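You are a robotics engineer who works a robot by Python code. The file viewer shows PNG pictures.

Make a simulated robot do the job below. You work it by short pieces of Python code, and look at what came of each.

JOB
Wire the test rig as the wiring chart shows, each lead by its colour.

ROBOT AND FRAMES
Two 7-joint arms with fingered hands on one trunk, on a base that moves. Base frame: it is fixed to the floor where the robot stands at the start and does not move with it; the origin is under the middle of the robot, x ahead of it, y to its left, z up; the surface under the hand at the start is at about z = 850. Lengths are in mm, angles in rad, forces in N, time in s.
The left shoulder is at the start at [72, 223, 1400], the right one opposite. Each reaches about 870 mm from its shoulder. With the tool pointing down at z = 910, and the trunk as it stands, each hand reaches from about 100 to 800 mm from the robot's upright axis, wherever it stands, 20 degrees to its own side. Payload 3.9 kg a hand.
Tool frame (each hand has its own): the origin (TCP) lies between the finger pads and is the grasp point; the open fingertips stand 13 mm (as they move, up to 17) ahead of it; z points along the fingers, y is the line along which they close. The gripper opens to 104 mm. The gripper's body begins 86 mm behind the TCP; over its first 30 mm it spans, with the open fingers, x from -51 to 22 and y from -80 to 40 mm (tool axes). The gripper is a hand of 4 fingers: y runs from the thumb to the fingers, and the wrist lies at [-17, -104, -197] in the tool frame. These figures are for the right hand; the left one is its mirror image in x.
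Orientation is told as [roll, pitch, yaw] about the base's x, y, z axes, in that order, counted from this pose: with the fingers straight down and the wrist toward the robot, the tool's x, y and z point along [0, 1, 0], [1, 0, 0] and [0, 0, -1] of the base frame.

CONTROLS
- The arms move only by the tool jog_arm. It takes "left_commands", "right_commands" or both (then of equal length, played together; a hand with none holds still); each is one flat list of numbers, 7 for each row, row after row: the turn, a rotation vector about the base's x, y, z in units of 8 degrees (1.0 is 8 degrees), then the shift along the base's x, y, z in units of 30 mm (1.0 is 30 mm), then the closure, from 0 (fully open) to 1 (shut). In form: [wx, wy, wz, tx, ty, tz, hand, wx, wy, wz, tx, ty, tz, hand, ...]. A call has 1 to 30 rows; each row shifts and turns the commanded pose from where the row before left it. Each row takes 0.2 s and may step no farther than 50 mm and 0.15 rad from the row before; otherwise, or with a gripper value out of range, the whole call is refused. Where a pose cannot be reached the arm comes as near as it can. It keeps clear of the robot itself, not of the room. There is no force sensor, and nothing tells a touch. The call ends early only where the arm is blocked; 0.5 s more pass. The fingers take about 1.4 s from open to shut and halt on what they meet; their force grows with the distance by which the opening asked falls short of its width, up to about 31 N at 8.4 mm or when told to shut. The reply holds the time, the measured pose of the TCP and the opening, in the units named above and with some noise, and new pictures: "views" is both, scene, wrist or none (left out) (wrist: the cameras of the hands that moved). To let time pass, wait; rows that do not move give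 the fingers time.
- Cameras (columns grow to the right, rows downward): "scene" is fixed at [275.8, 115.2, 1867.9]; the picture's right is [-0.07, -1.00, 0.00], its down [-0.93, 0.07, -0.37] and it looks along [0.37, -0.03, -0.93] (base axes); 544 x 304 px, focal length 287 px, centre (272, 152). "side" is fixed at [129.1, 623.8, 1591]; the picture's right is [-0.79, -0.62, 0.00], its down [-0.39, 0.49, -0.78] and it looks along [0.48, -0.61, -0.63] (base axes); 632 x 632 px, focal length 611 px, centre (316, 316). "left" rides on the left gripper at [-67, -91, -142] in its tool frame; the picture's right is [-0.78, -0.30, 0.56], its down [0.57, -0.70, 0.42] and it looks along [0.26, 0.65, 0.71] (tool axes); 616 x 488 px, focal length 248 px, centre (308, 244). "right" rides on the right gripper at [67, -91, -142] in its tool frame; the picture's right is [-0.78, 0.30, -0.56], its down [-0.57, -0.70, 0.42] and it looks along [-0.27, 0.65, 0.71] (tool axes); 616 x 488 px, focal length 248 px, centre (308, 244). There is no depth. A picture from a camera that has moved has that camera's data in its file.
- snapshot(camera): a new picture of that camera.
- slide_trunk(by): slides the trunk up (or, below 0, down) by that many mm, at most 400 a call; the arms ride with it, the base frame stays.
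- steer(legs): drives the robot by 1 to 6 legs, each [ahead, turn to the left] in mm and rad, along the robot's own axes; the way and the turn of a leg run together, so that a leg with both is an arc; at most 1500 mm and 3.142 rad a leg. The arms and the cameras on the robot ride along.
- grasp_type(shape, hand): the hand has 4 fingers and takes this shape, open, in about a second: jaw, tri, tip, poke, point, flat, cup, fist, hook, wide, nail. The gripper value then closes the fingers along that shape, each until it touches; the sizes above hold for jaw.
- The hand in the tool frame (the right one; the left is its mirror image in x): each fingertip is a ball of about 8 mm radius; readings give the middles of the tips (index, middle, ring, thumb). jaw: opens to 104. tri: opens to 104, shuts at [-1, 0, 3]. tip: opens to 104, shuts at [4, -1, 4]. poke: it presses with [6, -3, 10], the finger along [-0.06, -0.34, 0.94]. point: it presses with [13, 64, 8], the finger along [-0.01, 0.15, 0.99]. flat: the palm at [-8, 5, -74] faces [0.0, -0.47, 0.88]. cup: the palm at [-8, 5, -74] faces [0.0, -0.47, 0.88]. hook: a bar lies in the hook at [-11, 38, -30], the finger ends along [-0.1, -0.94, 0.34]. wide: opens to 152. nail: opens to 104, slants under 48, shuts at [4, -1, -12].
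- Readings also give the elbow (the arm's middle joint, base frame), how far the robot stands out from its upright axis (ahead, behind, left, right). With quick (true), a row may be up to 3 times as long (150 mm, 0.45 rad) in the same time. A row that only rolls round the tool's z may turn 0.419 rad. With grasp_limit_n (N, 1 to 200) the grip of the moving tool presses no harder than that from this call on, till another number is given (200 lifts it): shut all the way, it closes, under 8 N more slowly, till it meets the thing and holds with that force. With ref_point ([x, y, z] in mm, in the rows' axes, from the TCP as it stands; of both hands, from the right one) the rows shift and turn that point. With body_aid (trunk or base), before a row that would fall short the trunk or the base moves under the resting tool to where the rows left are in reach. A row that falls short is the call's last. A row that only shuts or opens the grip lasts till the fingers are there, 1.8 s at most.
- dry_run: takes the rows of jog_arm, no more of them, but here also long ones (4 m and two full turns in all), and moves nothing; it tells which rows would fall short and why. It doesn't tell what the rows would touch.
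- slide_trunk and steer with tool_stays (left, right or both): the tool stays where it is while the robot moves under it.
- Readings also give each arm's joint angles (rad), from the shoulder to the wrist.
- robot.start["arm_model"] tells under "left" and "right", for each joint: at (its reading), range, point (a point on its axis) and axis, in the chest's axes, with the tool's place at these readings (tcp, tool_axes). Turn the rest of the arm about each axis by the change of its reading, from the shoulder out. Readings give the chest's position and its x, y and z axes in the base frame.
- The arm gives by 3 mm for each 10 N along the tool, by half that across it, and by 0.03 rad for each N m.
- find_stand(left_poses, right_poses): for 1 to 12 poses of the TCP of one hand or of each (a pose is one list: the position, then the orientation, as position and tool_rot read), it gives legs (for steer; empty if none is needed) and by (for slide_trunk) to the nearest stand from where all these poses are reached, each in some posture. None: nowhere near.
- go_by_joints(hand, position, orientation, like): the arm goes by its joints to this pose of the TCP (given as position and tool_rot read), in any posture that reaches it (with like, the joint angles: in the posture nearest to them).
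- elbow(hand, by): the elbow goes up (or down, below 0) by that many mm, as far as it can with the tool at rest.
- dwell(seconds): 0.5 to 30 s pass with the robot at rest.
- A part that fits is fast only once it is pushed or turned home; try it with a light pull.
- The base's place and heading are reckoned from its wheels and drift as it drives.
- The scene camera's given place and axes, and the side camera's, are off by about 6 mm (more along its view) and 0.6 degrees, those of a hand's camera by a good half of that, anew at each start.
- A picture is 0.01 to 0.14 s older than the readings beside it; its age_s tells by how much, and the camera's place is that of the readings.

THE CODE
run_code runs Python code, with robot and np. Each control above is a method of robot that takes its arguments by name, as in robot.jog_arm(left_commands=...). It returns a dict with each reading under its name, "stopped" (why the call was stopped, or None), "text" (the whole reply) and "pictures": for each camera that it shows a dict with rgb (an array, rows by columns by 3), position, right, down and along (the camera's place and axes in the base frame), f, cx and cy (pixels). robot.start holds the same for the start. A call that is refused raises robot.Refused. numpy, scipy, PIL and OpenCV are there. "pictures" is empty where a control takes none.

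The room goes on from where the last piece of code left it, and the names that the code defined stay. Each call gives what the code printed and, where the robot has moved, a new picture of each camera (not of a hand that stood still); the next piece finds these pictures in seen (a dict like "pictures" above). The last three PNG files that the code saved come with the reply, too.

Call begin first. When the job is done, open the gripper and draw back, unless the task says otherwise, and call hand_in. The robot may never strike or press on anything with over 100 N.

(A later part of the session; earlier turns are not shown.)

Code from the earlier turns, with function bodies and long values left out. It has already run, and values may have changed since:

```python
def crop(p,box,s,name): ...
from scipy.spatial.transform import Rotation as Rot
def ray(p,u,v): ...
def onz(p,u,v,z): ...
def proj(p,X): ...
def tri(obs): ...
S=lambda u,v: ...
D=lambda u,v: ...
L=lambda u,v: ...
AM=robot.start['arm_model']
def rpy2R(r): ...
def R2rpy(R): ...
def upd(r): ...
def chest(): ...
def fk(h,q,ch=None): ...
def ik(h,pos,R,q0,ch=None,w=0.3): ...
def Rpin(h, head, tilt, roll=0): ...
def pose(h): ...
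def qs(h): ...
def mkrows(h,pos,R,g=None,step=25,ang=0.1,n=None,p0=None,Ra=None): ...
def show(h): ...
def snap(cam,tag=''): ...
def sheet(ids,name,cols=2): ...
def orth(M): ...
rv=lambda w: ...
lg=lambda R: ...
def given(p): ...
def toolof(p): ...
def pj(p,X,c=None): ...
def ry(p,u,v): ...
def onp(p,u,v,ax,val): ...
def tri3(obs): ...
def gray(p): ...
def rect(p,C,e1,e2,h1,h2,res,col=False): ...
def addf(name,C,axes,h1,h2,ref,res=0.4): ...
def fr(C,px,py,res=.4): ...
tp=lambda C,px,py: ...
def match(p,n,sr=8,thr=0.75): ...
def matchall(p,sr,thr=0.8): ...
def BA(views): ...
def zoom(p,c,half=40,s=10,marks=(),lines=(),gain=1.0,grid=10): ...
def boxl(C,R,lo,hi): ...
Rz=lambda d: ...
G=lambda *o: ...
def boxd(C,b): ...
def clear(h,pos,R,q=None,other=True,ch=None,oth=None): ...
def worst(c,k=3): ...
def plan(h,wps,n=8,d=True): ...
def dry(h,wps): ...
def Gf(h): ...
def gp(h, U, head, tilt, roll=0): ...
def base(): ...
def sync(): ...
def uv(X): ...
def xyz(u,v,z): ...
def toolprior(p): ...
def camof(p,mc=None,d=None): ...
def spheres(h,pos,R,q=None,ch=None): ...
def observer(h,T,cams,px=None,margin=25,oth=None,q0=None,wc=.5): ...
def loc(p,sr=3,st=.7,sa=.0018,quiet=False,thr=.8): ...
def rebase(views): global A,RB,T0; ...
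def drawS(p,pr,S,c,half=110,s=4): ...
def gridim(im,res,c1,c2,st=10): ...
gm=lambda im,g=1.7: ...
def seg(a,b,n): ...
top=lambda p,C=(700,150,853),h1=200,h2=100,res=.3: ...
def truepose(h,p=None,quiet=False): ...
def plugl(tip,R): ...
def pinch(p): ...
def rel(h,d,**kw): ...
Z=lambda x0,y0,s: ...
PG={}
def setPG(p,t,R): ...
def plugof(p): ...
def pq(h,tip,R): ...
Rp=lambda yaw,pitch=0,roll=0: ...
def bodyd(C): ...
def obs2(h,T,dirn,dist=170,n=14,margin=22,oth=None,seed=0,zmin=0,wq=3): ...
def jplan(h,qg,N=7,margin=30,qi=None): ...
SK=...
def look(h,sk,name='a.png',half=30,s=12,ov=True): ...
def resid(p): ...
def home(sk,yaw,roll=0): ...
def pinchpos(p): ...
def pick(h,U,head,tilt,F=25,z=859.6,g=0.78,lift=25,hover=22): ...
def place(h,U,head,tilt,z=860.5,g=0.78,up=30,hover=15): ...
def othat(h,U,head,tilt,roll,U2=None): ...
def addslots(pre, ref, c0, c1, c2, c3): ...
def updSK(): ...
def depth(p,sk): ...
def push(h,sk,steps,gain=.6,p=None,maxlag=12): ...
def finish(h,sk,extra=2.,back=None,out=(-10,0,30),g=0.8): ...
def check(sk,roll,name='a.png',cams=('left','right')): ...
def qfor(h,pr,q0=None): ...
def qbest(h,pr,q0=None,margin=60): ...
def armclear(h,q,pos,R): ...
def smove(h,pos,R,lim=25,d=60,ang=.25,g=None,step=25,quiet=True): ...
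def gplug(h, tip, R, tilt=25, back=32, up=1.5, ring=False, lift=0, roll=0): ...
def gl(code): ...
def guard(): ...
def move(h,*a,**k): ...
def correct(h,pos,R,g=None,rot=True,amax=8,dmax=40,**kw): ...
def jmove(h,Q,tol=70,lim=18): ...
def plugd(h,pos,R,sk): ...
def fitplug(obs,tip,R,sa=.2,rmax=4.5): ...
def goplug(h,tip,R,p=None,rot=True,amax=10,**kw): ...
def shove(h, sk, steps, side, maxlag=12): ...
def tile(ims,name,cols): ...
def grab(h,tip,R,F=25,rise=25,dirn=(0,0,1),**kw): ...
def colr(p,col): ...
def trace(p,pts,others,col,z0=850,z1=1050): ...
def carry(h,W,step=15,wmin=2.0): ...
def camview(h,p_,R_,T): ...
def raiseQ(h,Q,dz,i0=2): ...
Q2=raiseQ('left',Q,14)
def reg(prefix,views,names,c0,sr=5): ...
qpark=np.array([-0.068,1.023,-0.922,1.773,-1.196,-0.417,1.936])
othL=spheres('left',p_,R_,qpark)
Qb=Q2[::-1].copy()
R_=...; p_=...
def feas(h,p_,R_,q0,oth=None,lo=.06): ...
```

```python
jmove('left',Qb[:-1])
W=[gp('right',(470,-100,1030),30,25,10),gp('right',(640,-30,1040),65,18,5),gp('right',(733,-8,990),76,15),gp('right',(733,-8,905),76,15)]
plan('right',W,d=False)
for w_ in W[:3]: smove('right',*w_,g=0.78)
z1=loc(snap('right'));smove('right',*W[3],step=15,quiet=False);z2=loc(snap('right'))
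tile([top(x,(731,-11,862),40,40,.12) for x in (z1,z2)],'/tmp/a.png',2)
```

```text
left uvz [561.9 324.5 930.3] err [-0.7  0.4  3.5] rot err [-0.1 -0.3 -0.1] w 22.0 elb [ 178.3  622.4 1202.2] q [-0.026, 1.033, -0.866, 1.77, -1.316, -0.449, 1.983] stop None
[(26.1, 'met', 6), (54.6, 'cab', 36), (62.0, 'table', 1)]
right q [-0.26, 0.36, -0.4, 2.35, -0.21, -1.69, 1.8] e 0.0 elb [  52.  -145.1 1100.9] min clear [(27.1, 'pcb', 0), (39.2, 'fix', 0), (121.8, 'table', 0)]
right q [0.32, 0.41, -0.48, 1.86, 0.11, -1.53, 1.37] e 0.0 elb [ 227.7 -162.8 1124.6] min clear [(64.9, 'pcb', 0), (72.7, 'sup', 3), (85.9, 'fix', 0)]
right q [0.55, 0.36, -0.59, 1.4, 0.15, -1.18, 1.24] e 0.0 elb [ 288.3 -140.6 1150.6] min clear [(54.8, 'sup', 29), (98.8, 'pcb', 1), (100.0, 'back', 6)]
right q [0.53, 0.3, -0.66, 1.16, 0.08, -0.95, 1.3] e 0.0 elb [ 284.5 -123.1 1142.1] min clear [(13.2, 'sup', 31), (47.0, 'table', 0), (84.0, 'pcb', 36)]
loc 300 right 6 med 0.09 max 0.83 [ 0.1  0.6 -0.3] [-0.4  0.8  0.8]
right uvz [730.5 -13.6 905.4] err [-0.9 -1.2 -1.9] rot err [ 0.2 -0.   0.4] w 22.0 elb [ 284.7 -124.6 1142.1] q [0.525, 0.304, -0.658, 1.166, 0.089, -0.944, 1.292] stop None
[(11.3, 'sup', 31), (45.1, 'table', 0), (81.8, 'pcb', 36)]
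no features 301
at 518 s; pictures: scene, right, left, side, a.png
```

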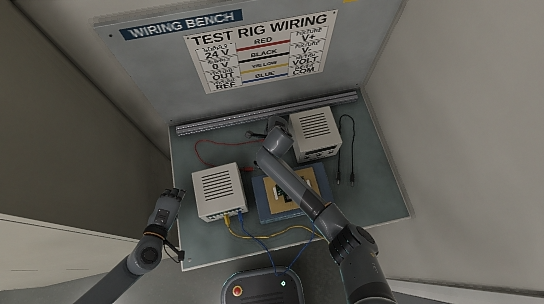

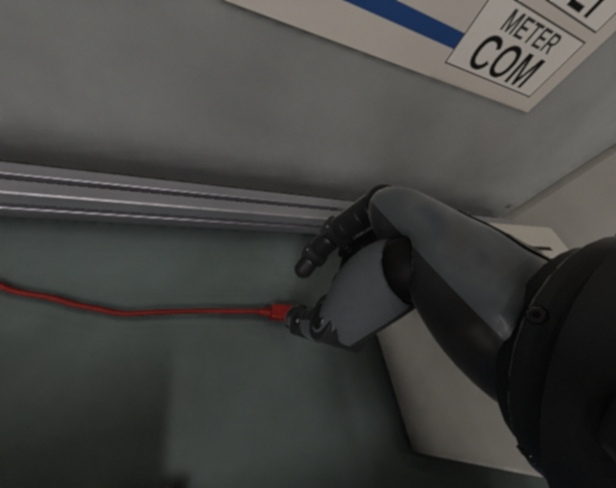

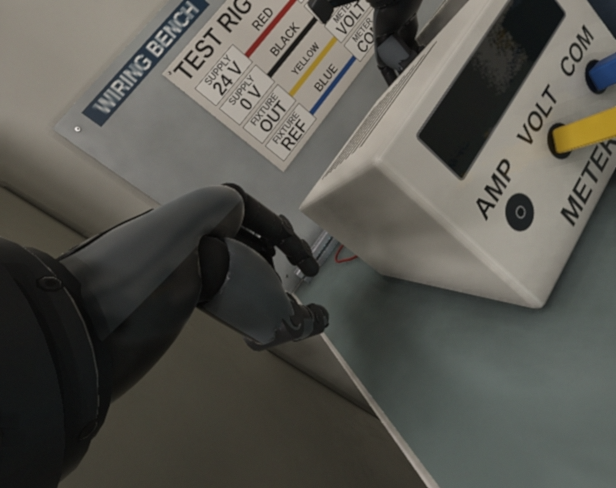

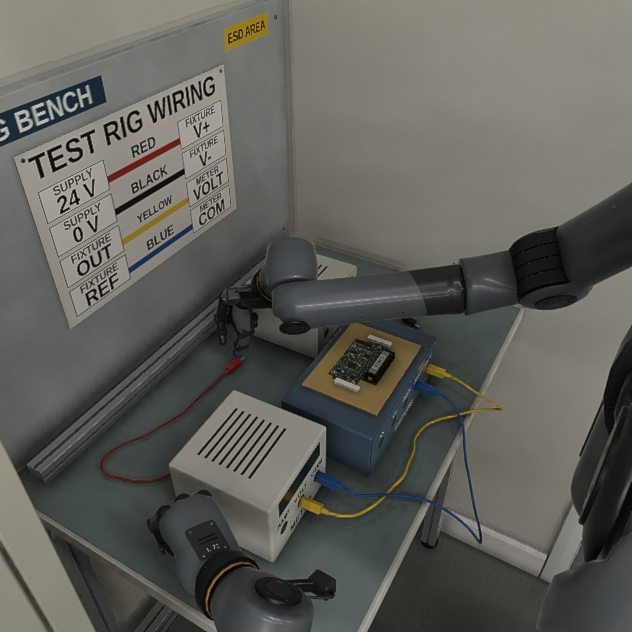

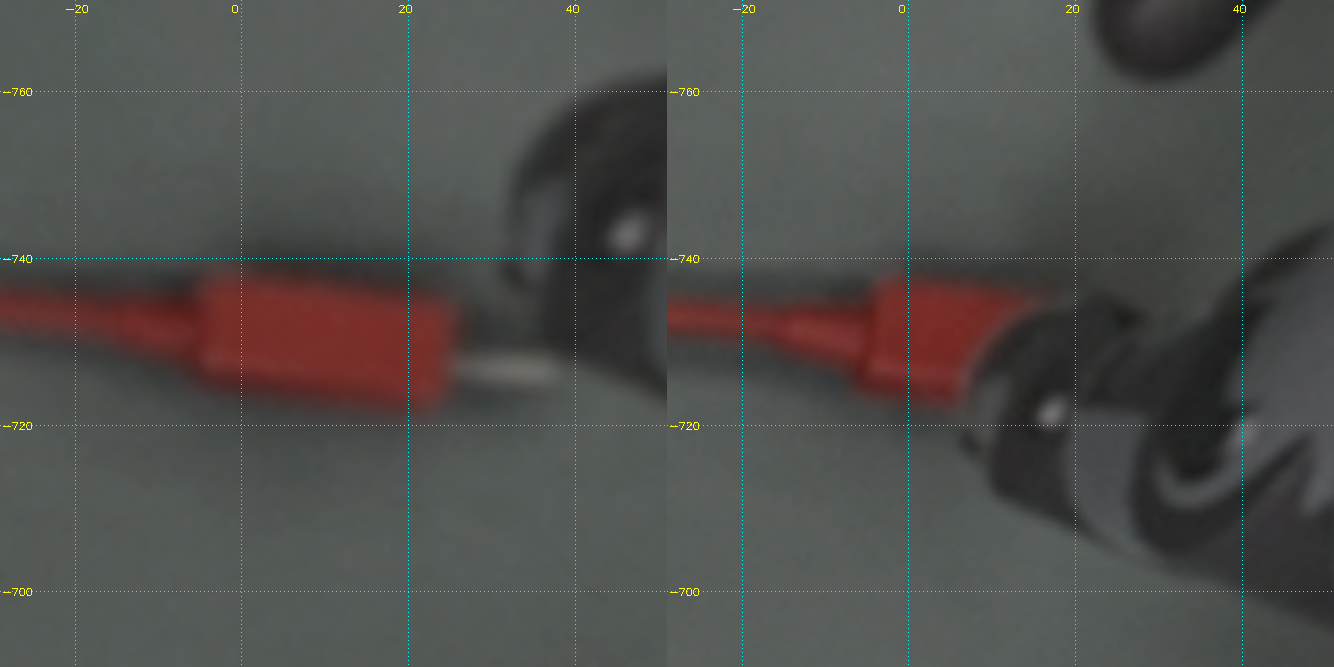

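```python
for ti in (10,12,15):
    print(ti,[round(float(clear('right',*gp('right',(731,-8,z),77,ti),None)['sup'].min()),1) for z in (890,875,860)])
assert clear('right',*gp('right',(731,-8,860),77,11),None)['sup'].min()>5
pg0,pg1=pick('right',(731,-8),77,11,F=18,z=859.4,lift=20)
tile([zoom(x,pj(x,pinchpos(x)),45,7,gain=1.8,grid=10) for x in (pg0,pg1)],'/tmp/a.png',2)
```

```text
10 [17.5, 17.5, 17.5]
12 [15.0, 15.0, 15.0]
15 [11.3, 11.3, 11.3]
no features 302
correct [0.1 1.  1.7] [ 0.2 -0.2 -0.4]
no features 303
hover err [ 0.1 -0.6  0.8]
no features 304
low err [-0.8  0.2  1.6]
no features 305
at [729.9  -7.8 859.8]
widths 9.5 6.8
no features 306
lifted [730.1  -9.2 879.8] 7.0 [[7.6, 7.4, 4.5], [-10.7, -3.0, -56.6], [-30.0, -4.4, -64.7], [-3.7, -12.4, 1.8]]
at 523 s; pictures: scene, right, side, a.png
```

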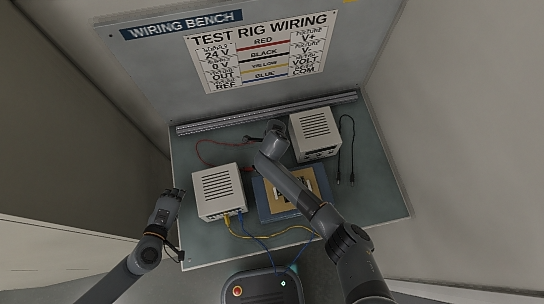

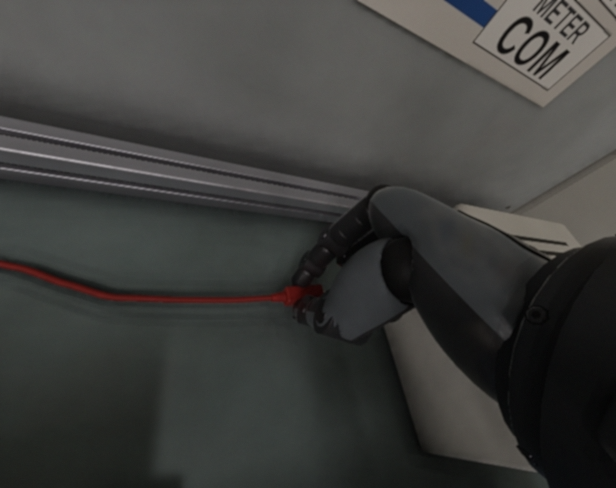

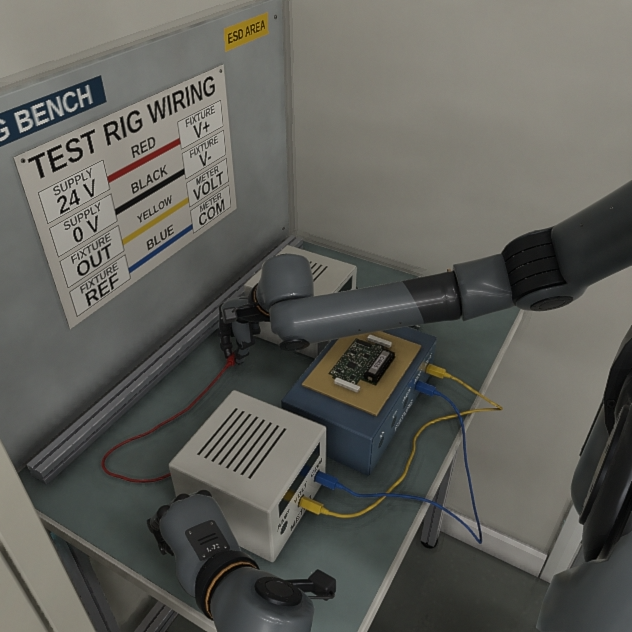

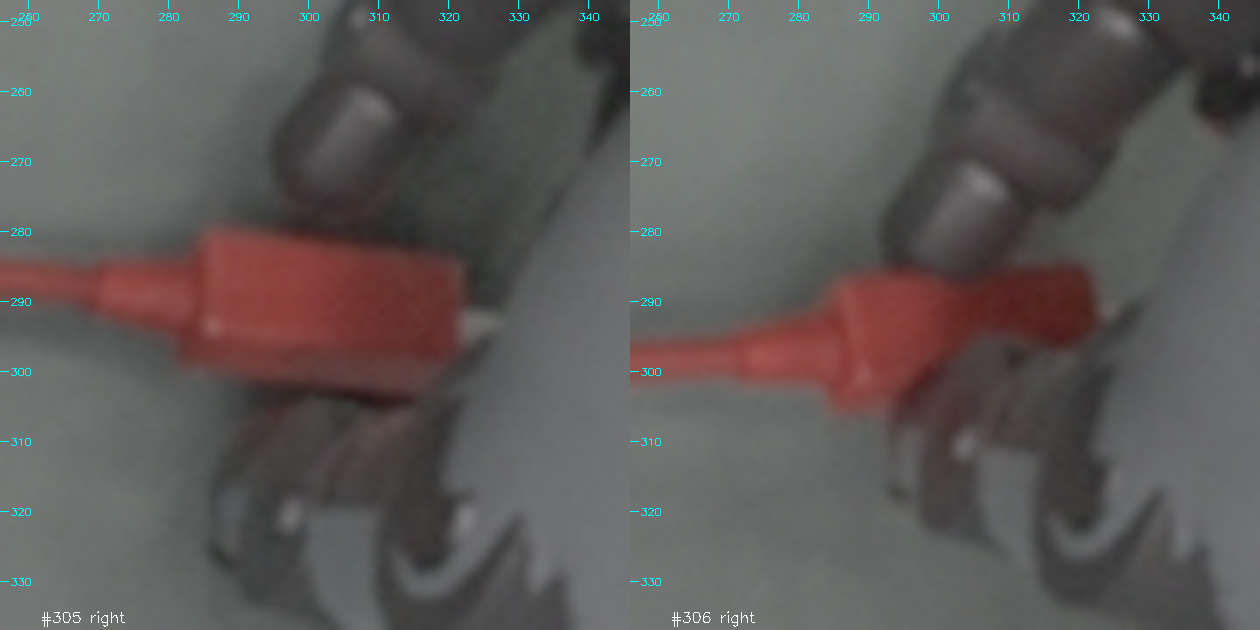

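```python
W=[gp('right',(728,15,960),77,11),gp('right',(700,40,1015),70,11),gp('right',(630,90,1020),55,11),gp('right',(560,150,1005),38,11)]
plan('right',W)
carry('right',W);pr=loc(snap('right'))
```

```text
right q [0.55, 0.31, -0.67, 1.33, 0.07, -1.17, 1.28] e 0.0 elb [ 292.8 -124.8 1147.1] min clear [(19.9, 'sup', 31), (33.7, 'table', 1), (75.9, 'pcb', 36)]
right q [0.53, 0.27, -0.66, 1.53, -0.02, -1.43, 1.39] e 0.0 elb [ 287.7 -115.3 1140.9] min clear [(62.5, 'sup', 29), (95.6, 'met', 1), (107.9, 'back', 6)]
right q [0.44, 0.14, -0.76, 1.64, -0.24, -1.72, 1.67] e 0.0 elb [ 260.8  -76.4 1118.4] min clear [(49.9, 'met', 1), (88.2, 'fix', 1), (91.8, 'pcb', 1)]
right q [0.36, -0.06, -0.89, 1.57, -0.43, -1.96, 2.0] e 0.0 elb [ 234.2  -17.3 1108.1] min clear [(32.0, 'met', 0), (78.2, 'fix', 0), (84.6, 'pcb', 29)]
every row is in reach
w 6.7 index [7.6, 7.4, 4.5] thumb [-0.8, -13.0, 2.8]
w 6.7 index [7.6, 7.4, 4.5] thumb [-0.8, -13.0, 2.8]
w 6.7 index [7.6, 7.4, 4.5] thumb [-0.8, -13.0, 2.8]
w 6.7 index [7.6, 7.4, 4.5] thumb [-0.8, -13.0, 2.8]
right uvz [ 554.7  145.8 1004.4] err [-1.2 -1.8 -3.2] rot err [-0.1 -0.1  0.5] w 6.7 elb [ 249.1  -37.  1115. ] q [0.417, 0.014, -0.958, 1.597, -0.302, -1.981, 2.077] stop None
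loc 307 right 17 med 0.08 max 0.53 [0.3 0.1 0.2] [-0.9  1.6  0.3]
at 534 s; pictures: scene, right, side
```

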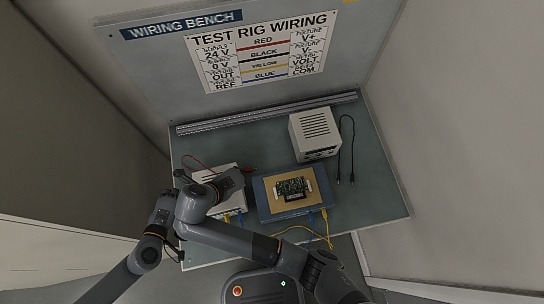

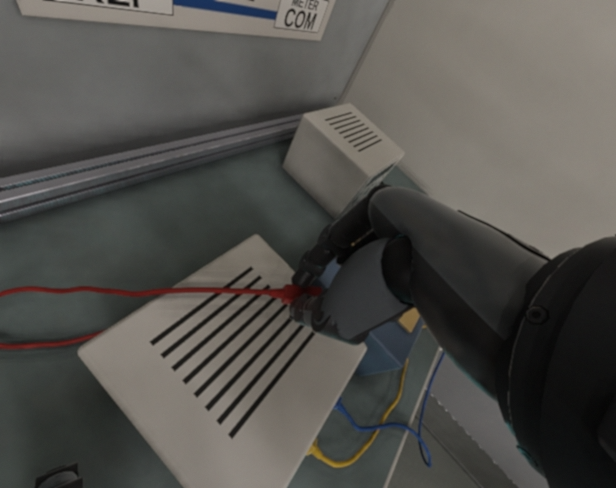

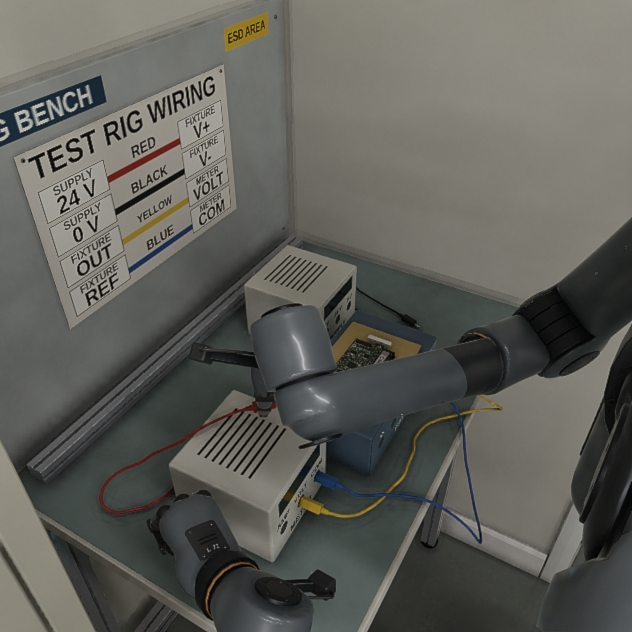

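```python
p=place('right',(548,150),38,11,z=975.3,up=28)
tile([top(p,(548,150,977),50,50,0.125)],'/tmp/a.png',1);show('right')
```

```text
loc 308 right 17 med 0.13 max 0.31 [ 0.1 -0.5 -0.3] [0.7 2.2 1.1]
loc 309 right 16 med 0.11 max 0.27 [-0.2  0.4  0.7] [-0.4 -0.3  0.1]
down at [547.4 150.6 974.8]
loc 310 right 17 med 0.07 max 0.55 [-0.7 -0.5  0.1] [0.8 1.7 0. ]
right uvz [ 545.1  148.  1007. ] err [-0.7 -1.  -1.8] rot err [-0.1 -0.1  0.5] w 21.4 elb [ 246.6  -41.5 1110. ] q [0.4, 0.021, -0.976, 1.632, -0.311, -2.004, 2.082] stop None
at 540 s; pictures: scene, right, side, a.png
```

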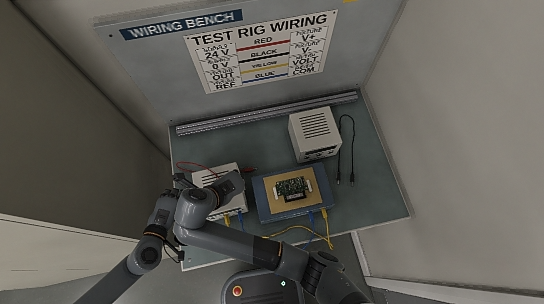

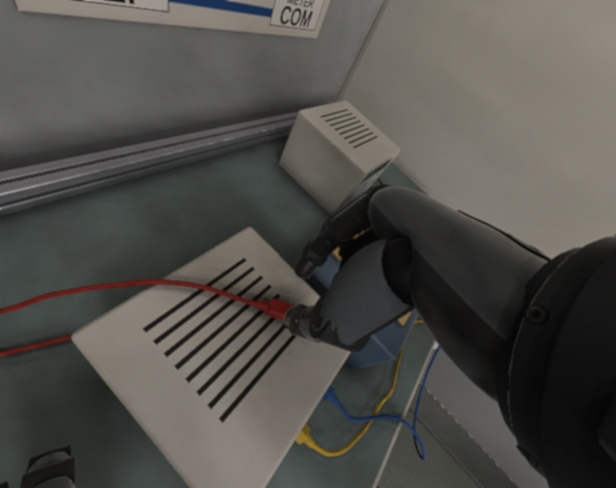

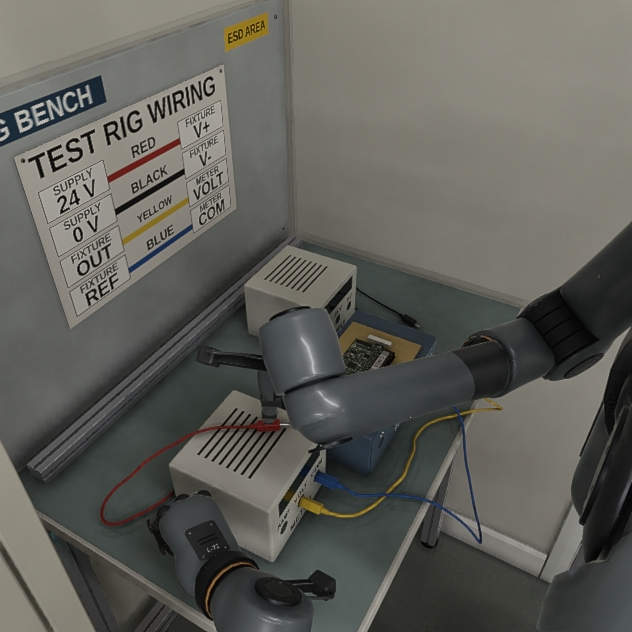

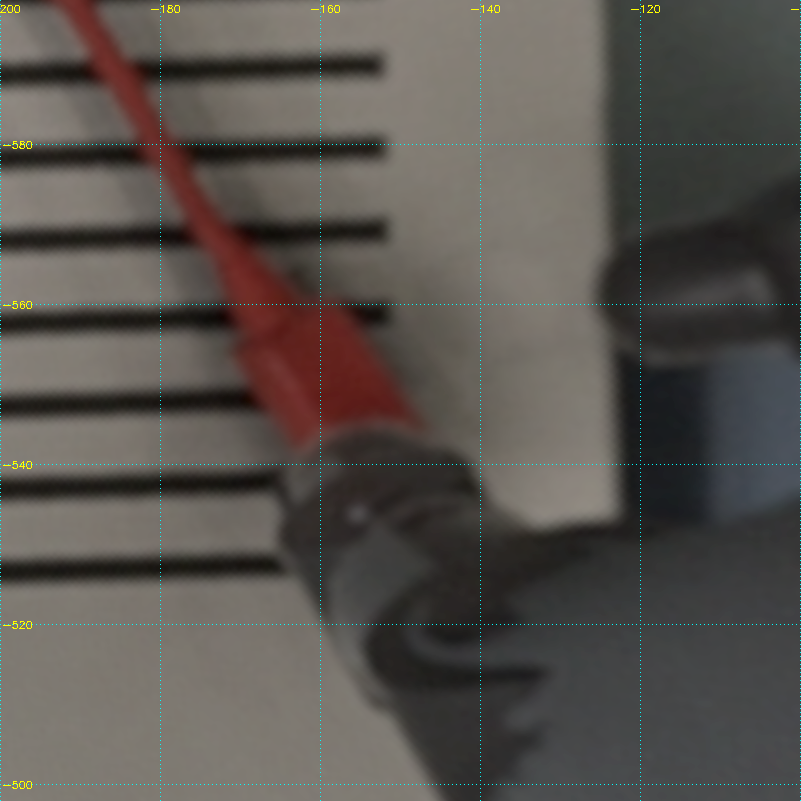

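```python
W=[gp('right',(548,150,1030),80,11),gp('right',(548,140,1030),140,12),gp('right',(548,150,1025),208,22)]
plan('right',W)
smove('right',*W[0]);z0=loc(snap('right'));smove('right',*W[1]);z1=loc(snap('right'));smove('right',*W[2],quiet=False);z2=loc(snap('right'))
X=np.array([543,153,973.])
tile([zoom(x,pj(x,X),40,8,gain=1.3,grid=5) for x in (z0,z1,z2)],'/tmp/a.png',3)
```

```text
right q [0.4, 0.34, -1.0, 1.98, -0.09, -1.66, 1.55] e 0.0 elb [ 243.6 -131.1 1120.6] min clear [(36.1, 'met', 0), (87.0, 'fix', 2), (96.5, 'pcb', 29)]
right q [0.53, 0.7, -0.9, 2.05, 0.73, -1.09, 0.57] e 0.0 elb [ 266.2 -223.8 1184.5] min clear [(57.0, 'met', 0), (98.4, 'fix', 1), (106.1, 'pcb', 1)]
right q [0.96, 0.39, -0.9, 1.32, 1.64, -1.56, -0.79] e 0.0 elb [ 373.5 -123.3 1237.2] min clear [(52.0, 'met', 0), (97.3, 'fix', 1), (102.2, 'arm', 6)]
every row is in reach
loc 311 right 19 med 0.10 max 0.58 [ 0.  -0.  -0.2] [1.1 0.2 1.1]
loc 312 right 10 med 0.04 max 0.27 [ 0.3 -0.2  0.1] [ 0.1 -1.7  0.3]
right uvz [ 551.7  151.3 1024.1] err [-0.7 -1.  -2.6] rot err [-0.   0.1  0.2] w 21.4 elb [ 375.9 -128.3 1244.2] q [0.983, 0.414, -0.944, 1.318, 1.684, -1.529, -0.801] stop None
[(49.4, 'met', 1), (95.5, 'fix', 1), (101.9, 'arm', 6)]
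loc 313 right 3 med 0.30 max 0.43 [-0.6  0.7  0.4] [0.  0.7 1.6]
at 553 s; pictures: scene, right, side, a.png
```

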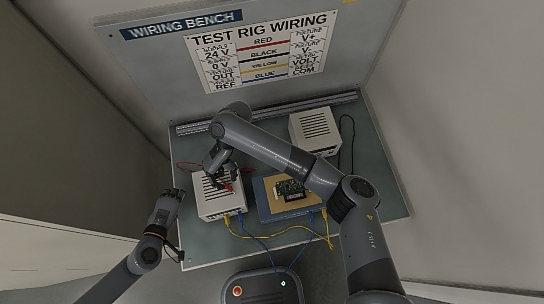

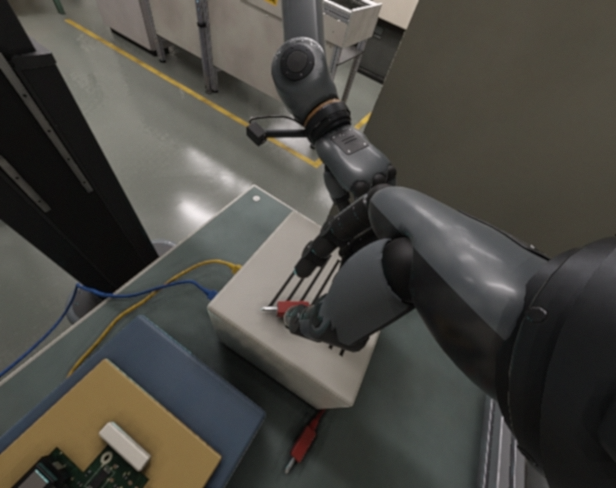

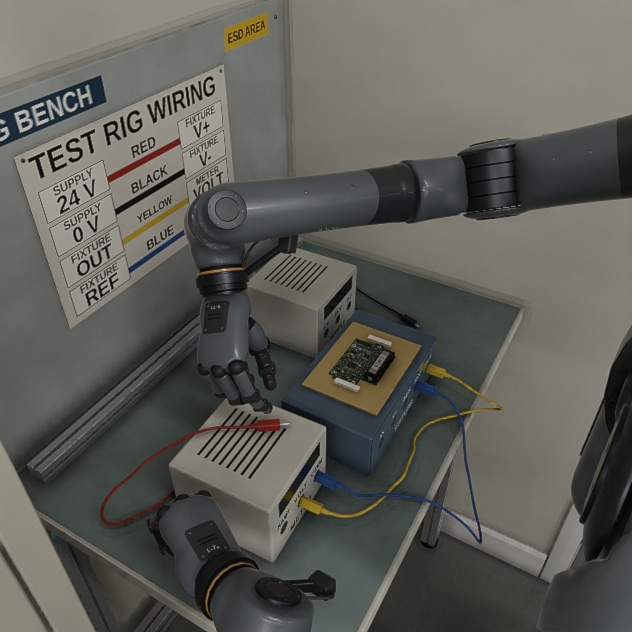

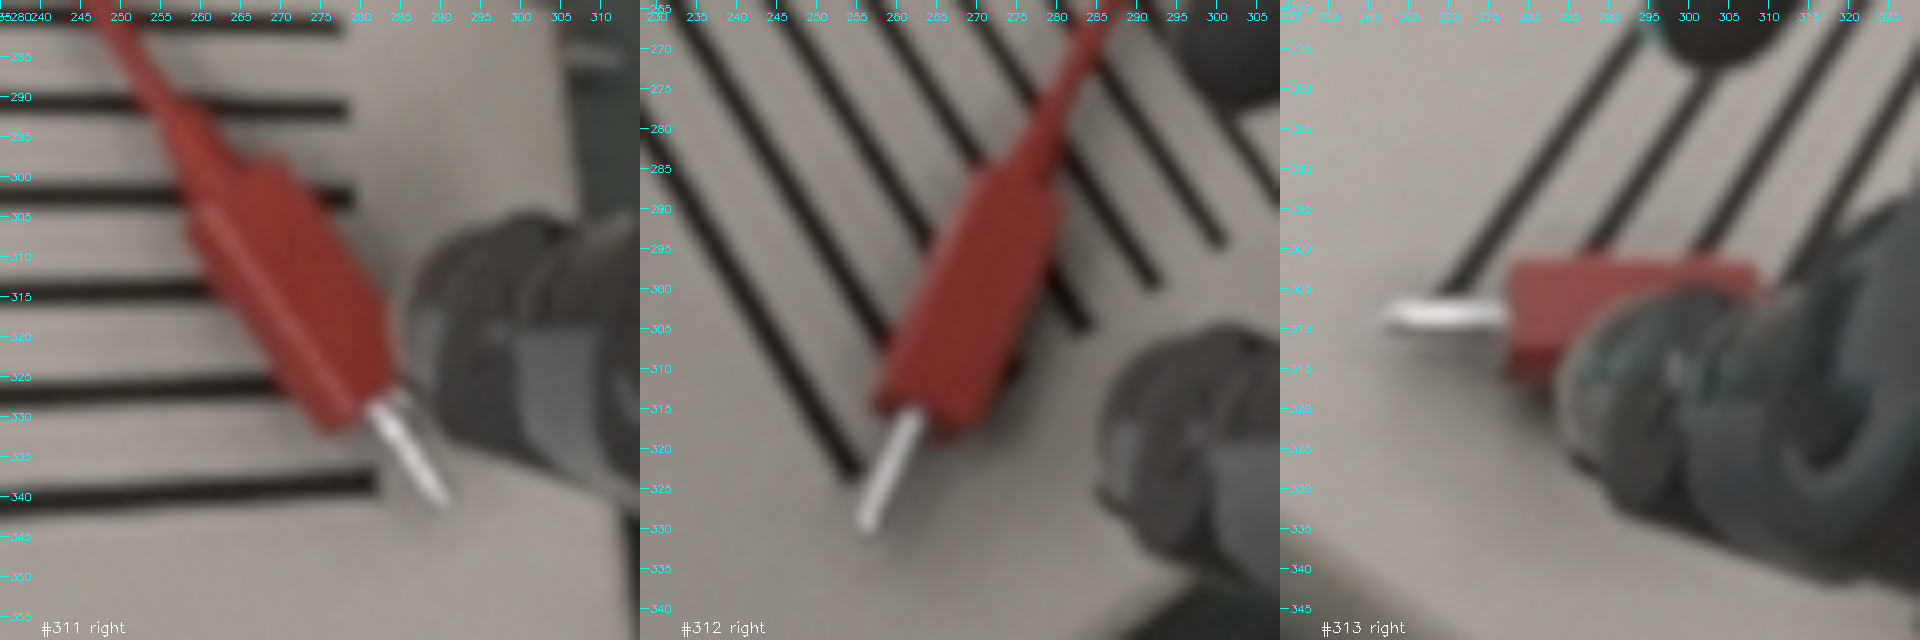

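```python
t,R=fitplug([(z0,'tip',290.5,341.3),(z0,'base',281.5,328.3),(z0,'axis',257,292),(z1,'tip',255.6,330.7),(z1,'base',262.3,315.3),(z1,'axis',279.3,276),(z2,'tip',262,308.3),(z2,'base',277.3,308.3)],np.array([520,138,971.]),Rp(214,0,0))
e_=Rot.from_matrix(R).as_euler('xyz',degrees=True);tR=t;RR1=Rp(e_[2],e_[1],0)
tile([zoom(x,pj(x,X),40,8,gain=1.3,grid=5,lines=plugl(tR,RR1)) for x in (z0,z1,z2)],'/tmp/a.png',3)
print('pinch',tR+RR1@[-32,0,0])
```

```text
plug tip [522.5 138.8 971.3] roll,pitch(down+),yaw [   0.1    4.6 -144.1] res [[0.3, 0.8], [-0.0, -0.1], [0.3], [-0.0, -1.0], [0.0, -0.5], [-0.5], [-0.9, 1.0], [0.1, -0.2]]
pinch [548.3 157.5 973.9]
at 553 s; pictures: a.png
```

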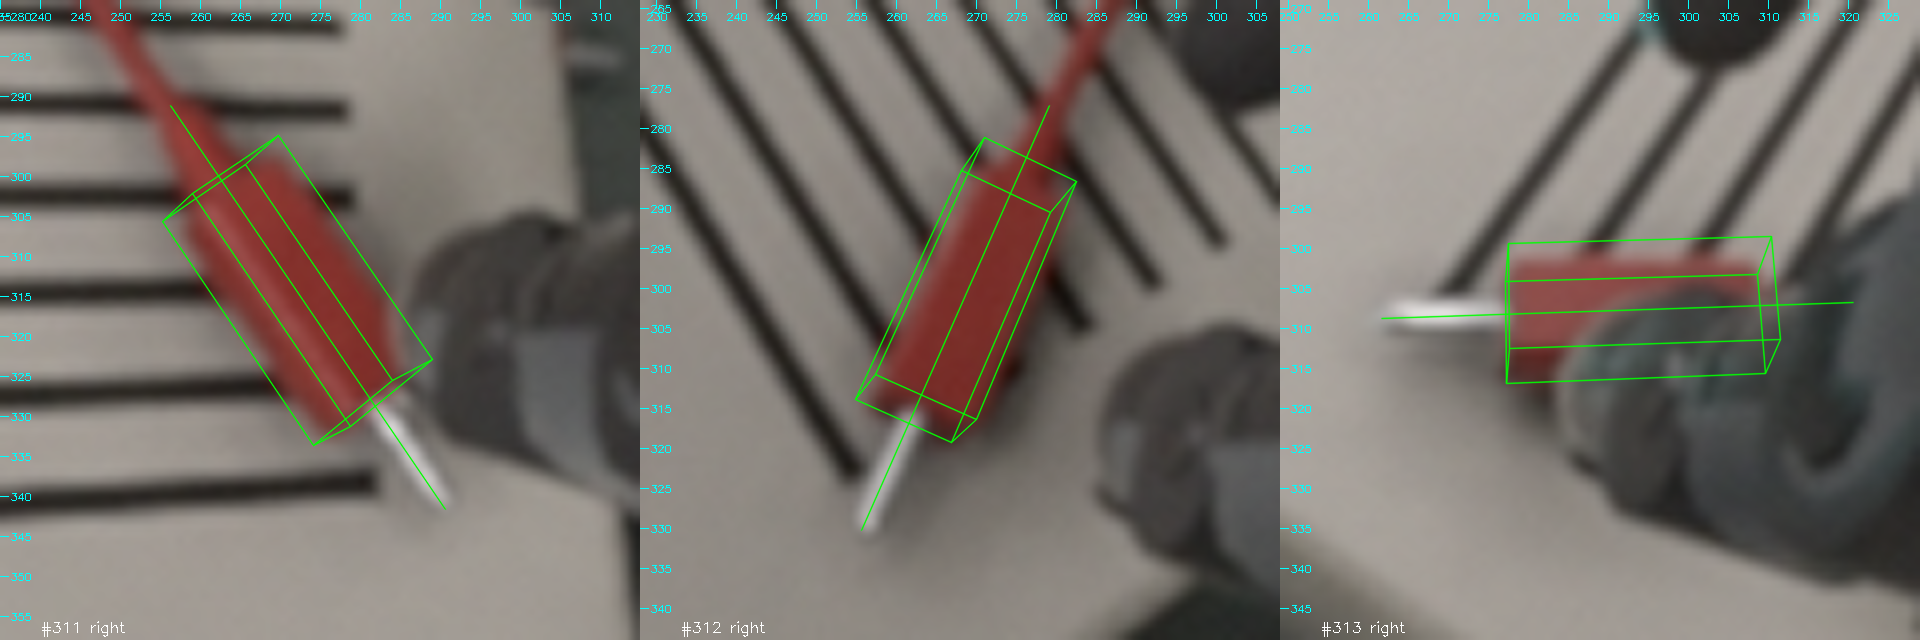

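```python
pg0,pg1=pick('right',(548.0,157.3),209,22,z=974.4,hover=20,lift=22)
setPG(pg0,tR,RR1);t,R=plugof(pg1);print(PG['right'][0],Rot.from_matrix(PG['right'][1]).as_euler('xyz',degrees=True))
tile([zoom(x,pj(x,pinchpos(x)),45,7,gain=1.4,grid=10,lines=l) for x,l in ((pg0,[]),(pg1,[]),(pg1,plugl(t,R)))],'/tmp/a.png',3)
```

```text
loc 314 right 1 med 0.02 max 0.02 [-0.3  0.3  0.1] [ 0.   0.2 -0.4]
correct [3.2 1.1 3.3] [-0.  -0.2 -0.2]
loc 315 right 1 med 0.02 max 0.02 [ 0.3 -0.2 -0.1] [ 0.  -0.2  0.3]
hover err [1.3 0.8 0.2]
loc 316 right 1 med 0.06 max 0.06 [-1.  -0.6  0.7] [-0.7  0.8 -0.4]
low err [ 0.8 -0.4  3.6]
loc 317 right 1 med 0.04 max 0.04 [-0.7  0.1  0.4] [-0.2  0.4 -0.6]
at [547.9 157.3 975.7]
widths 4.2 5.0
loc 318 right 1 med 0.03 max 0.03 [ 0.1  0.7 -0.2] [ 0.4 -0.2 -0.4]
lifted [548.2 156.8 996.3] 6.7 [[7.5, 8.8, 3.4], [-10.9, -2.2, -56.8], [-29.7, -4.4, -65.4], [2.0, -14.8, 2.5]]
[ 29.  -12.6  19. ] [-175.3  -26.1  -24.4]
at 560 s; pictures: scene, right, side, a.png
```

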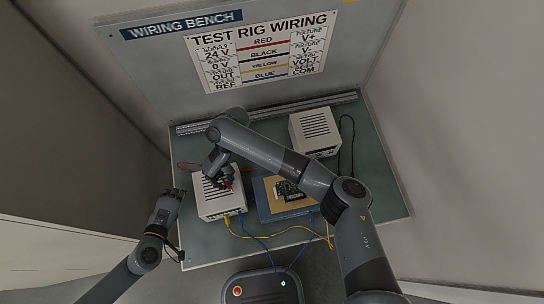

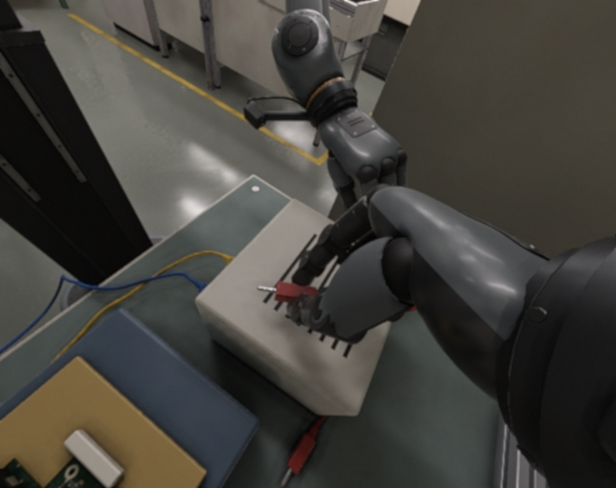

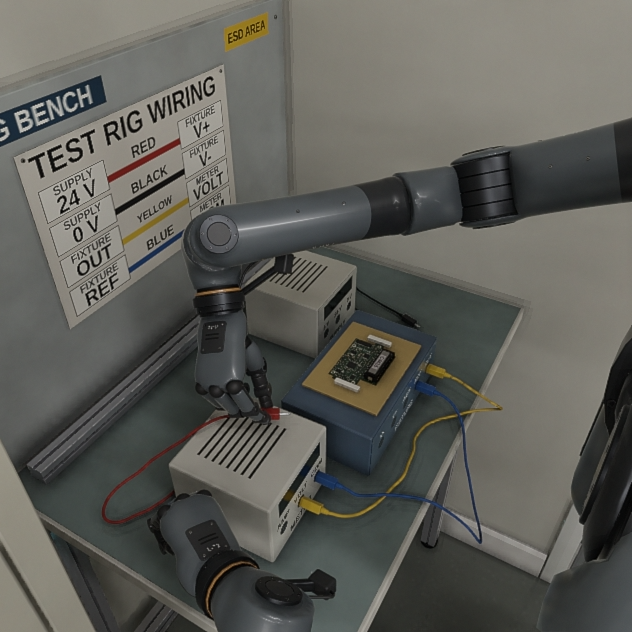

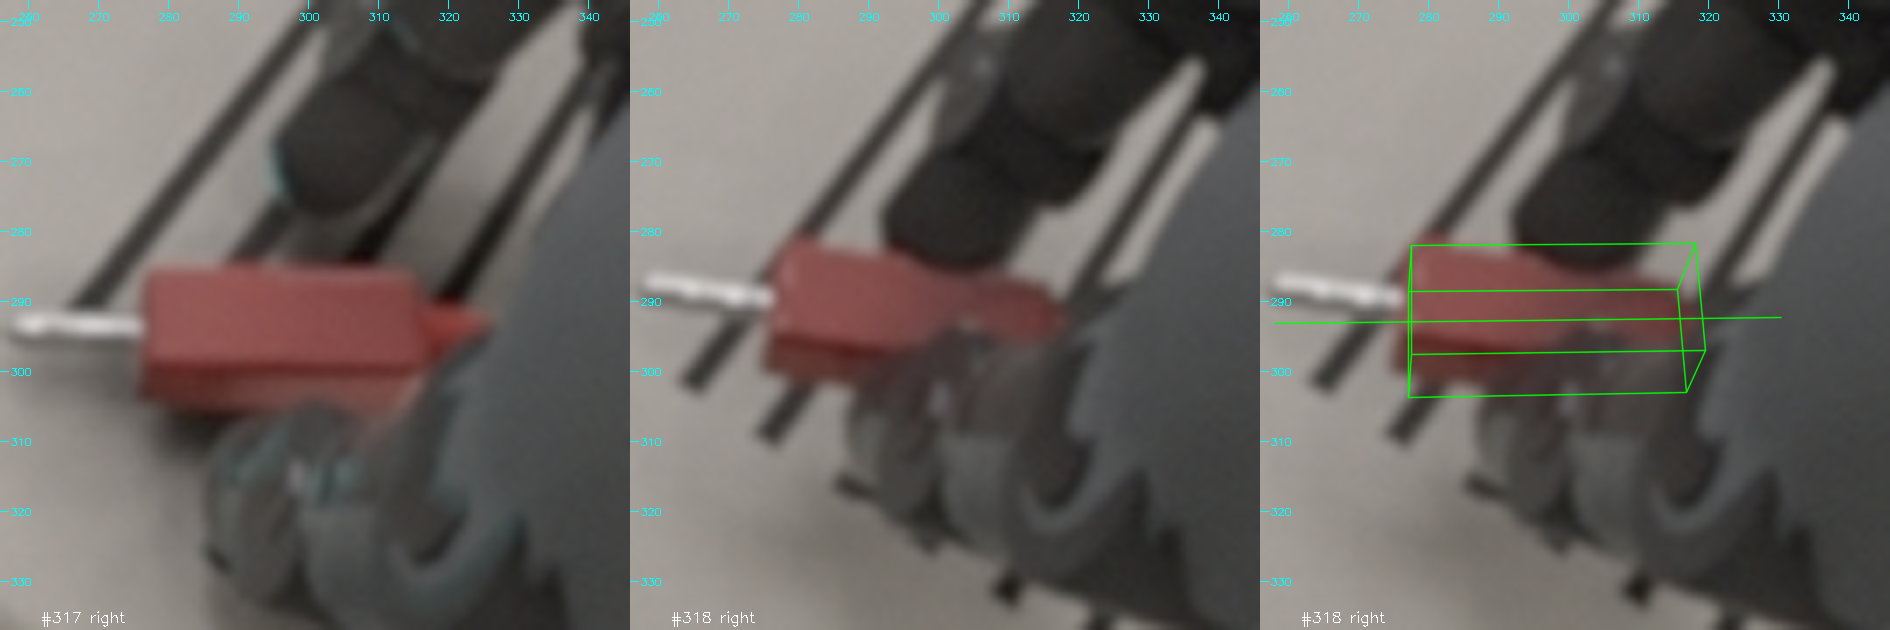

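```python
W=[gp('right',(560,130,1060),200,20),gp('right',(590,20,1090),170,15),gp('right',(590,-50,1090),130,18)]
plan('right',W)
carry('right',W[:2]);s1=snap('side');c1=snap('scene');carry('right',W[2:]);pr=loc(snap('right'))
tile([zoom(s1,(200,420),130,3,gain=1.5),zoom(c1,(235,165),65,6,gain=1.5)],'/tmp/a.png',2)
```

```text
right q [0.97, 0.54, -0.89, 1.46, 1.7, -1.48, -0.66] e 0.0 elb [ 369.2 -162.3 1255. ] min clear [(33.5, 'met', 0), (85.9, 'fix', 1), (92.2, 'arm', 6)]
right q [0.76, 0.9, -0.71, 1.75, 1.63, -1.26, -0.35] e 0.0 elb [ 300.5 -260.  1265.1] min clear [(90.7, 'met', 0), (95.0, 'wall', 40), (112.0, 'pcb', 1)]
right q [0.49, 1.15, -0.59, 2.01, 1.33, -0.98, 0.35] e 0.0 elb [ 219.5 -312.  1276.5] min clear [(43.0, 'wall', 40), (126.6, 'pcb', 1), (127.6, 'sup', 1)]
every row is in reach
w 7.8 index [7.3, 7.4, 4.1] thumb [0.2, -14.2, 2.6]
w 7.8 index [7.3, 7.4, 4.1] thumb [0.2, -14.2, 2.6]
right uvz [ 593.5   16.1 1089.6] err [-0.7 -2.9 -2.7] rot err [-0.3  0.2  0.5] w 7.8 elb [ 301.6 -261.1 1265.2] q [0.766, 0.906, -0.71, 1.754, 1.63, -1.262, -0.349] stop None
w 7.8 index [7.3, 7.4, 4.1] thumb [-0.5, -14.6, 2.6]
right uvz [ 592.7  -55.8 1089.9] err [ 0.  -1.9 -2.2] rot err [-0.   0.1  0.3] w 7.8 elb [ 216.9 -313.1 1278.3] q [0.492, 1.166, -0.604, 2.007, 1.339, -0.97, 0.349] stop None
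loc 321 right 38 med 0.13 max 0.98 [-1.  -0.1 -0.3] [ 0.2  0.2 -1. ]
at 569 s; pictures: scene, right, side, a.png
```

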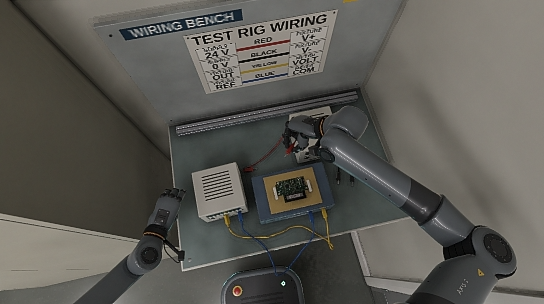

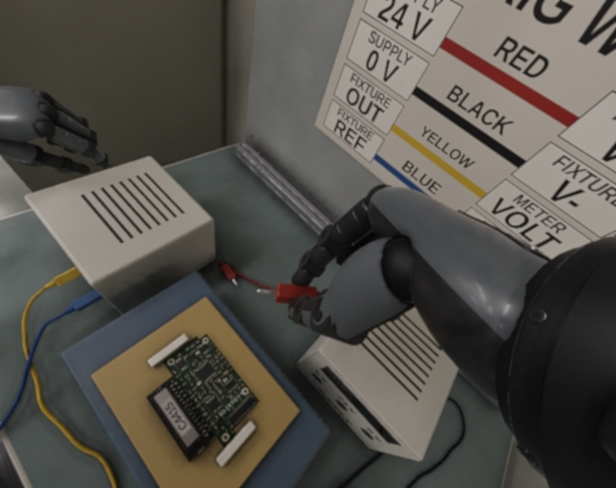

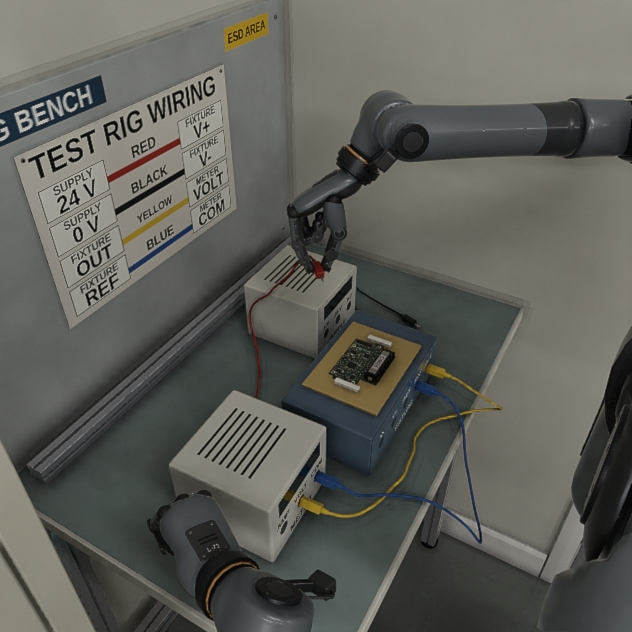

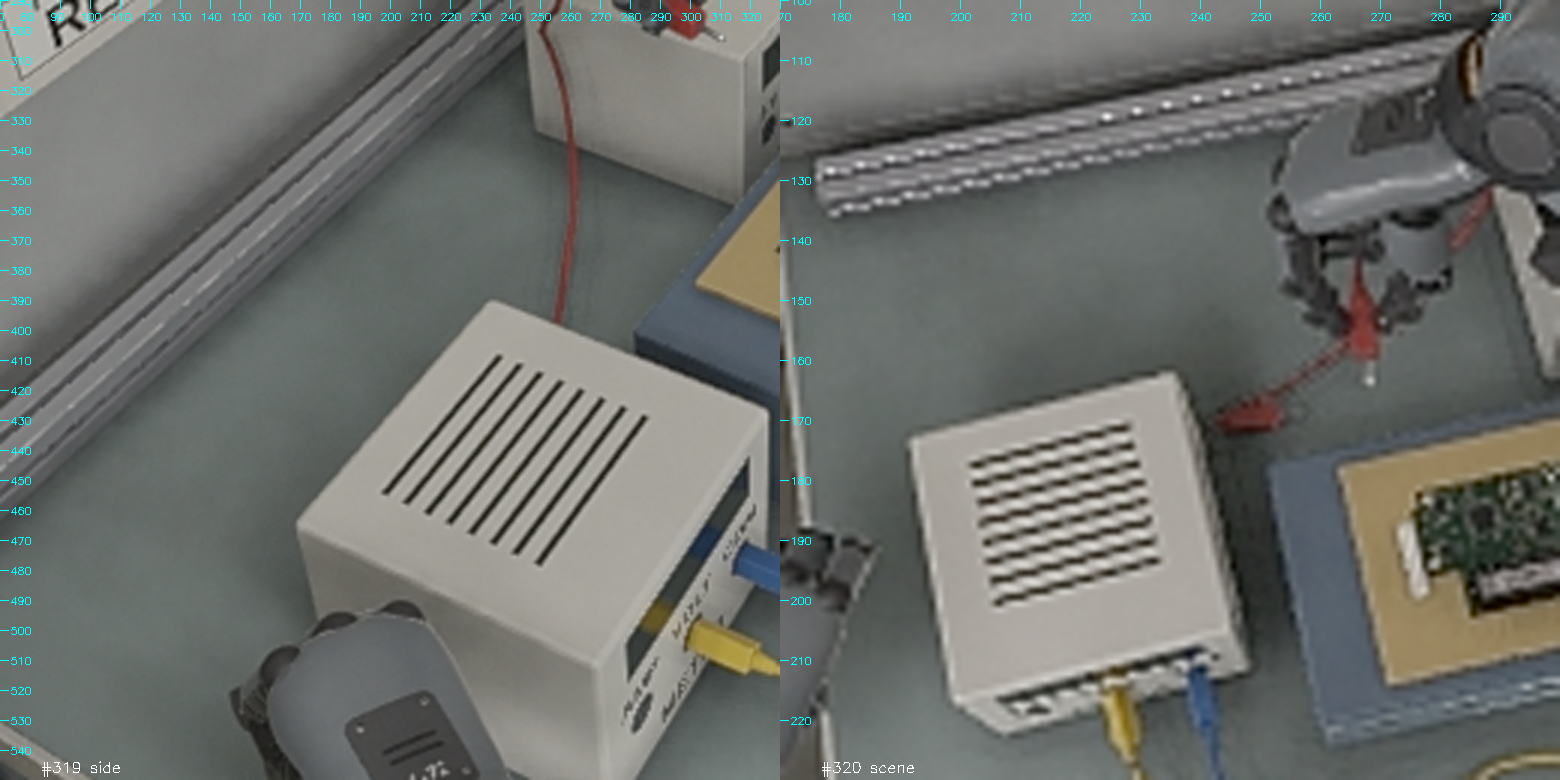

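```python
W=[gp('right',(620,-20,1160),100,45),gp('right',(650,20,1260),65,70),gp('right',(665,50,1340),45,90),gp('right',(680,60,1400),40,100)]
plan('right',W)
```

```text
right q [0.44, 1.13, -0.46, 2.04, 1.35, -0.9, 1.01] e 0.0 elb [ 212.3 -311.6 1268.5] min clear [(42.1, 'wall', 40), (135.4, 'pcb', 1), (136.2, 'sup', 1)]
right q [0.28, 0.81, -0.35, 2.26, 0.54, -0.95, 2.0] e 0.0 elb [ 201.6 -259.8 1182.5] min clear [(43.3, 'wall', 40), (195.2, 'sup', 29), (196.3, 'back', 3)]
right q [0.32, 0.39, -0.47, 2.23, -0.17, -1.05, 2.42] e 0.0 elb [ 228.2 -157.2 1123.2] min clear [(105.5, 'wall', 40), (184.4, 'pcb', 40), (187.7, 'fix', 40)]
right q [0.43, 0.26, -0.47, 2.14, -0.37, -1.03, 2.55] e 0.0 elb [ 260.8 -117.7 1126.4] min clear [(160.6, 'pcb', 40), (167.6, 'fix', 40), (175.9, 'back', 3)]
every row is in reach
at 569 s; pictures: scene, side
```

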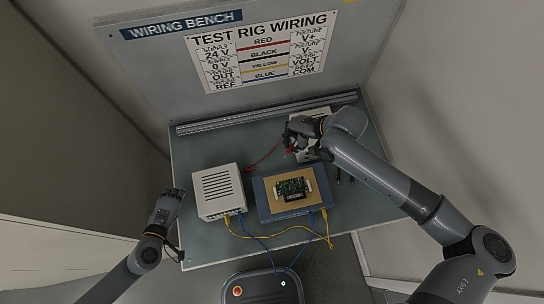

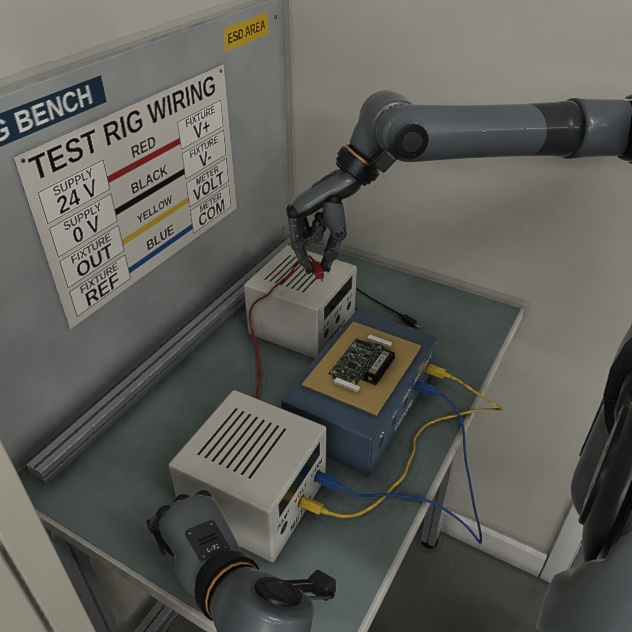

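```python
carry('right',W[:3]);s1=snap('side');c1=snap('scene')
tile([zoom(s1,(250,300),150,2.6,gain=1.5),zoom(c1,(250,140),65,6,gain=1.5)],'/tmp/a.png',2)
```

```text
w 7.8 index [7.3, 7.4, 4.1] thumb [-0.5, -14.6, 2.6]
w 7.4 index [7.8, 8.0, 4.1] thumb [0.8, -13.0, 1.7]
w 6.9 index [7.1, 8.5, 3.8] thumb [0.8, -13.0, 1.7]
right uvz [ 661.4   47.1 1334.1] err [-0.9 -0.8 -1.9] rot err [-0.2 -0.1  0.4] w 6.9 elb [ 226.6 -165.4 1125.5] q [0.318, 0.422, -0.473, 2.234, -0.166, -1.038, 2.435] stop None
Traceback (most recent call last):
  File "code171", line 3, in <module>
    tile([zoom(s1,(250,300),150,2.6,gain=1.5),zoom(c1,(250,140),65,6,gain=1.5)],'/tmp/a.png',2)
          ~~~~^^^^^^^^^^^^^^^^^^^^^^^^^^^^^^^
  File "code19", line 12, in zoom
    cv2.line(im,((g-x0)*s,0),((g-x0)*s,8),(0,255,255),1);cv2.putText(im,str(g),((g-x0)*s-10,20),0,.35,(0,255,255),1)
    ~~~~~~~~^^^^^^^^^^^^^^^^^^^^^^^^^^^^^^^^^^^^^^^^^^^^
cv2.error: OpenCV(4.12.0) :-1: error: (-5:Bad argument) in function 'line'
> Overload resolution failed:
>  - Can't parse 'pt1'. Sequence item with index 0 has a wrong type
>  - Can't parse 'pt1'. Sequence item with index 0 has a wrong type
at 578 s; pictures: scene, right, side
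```

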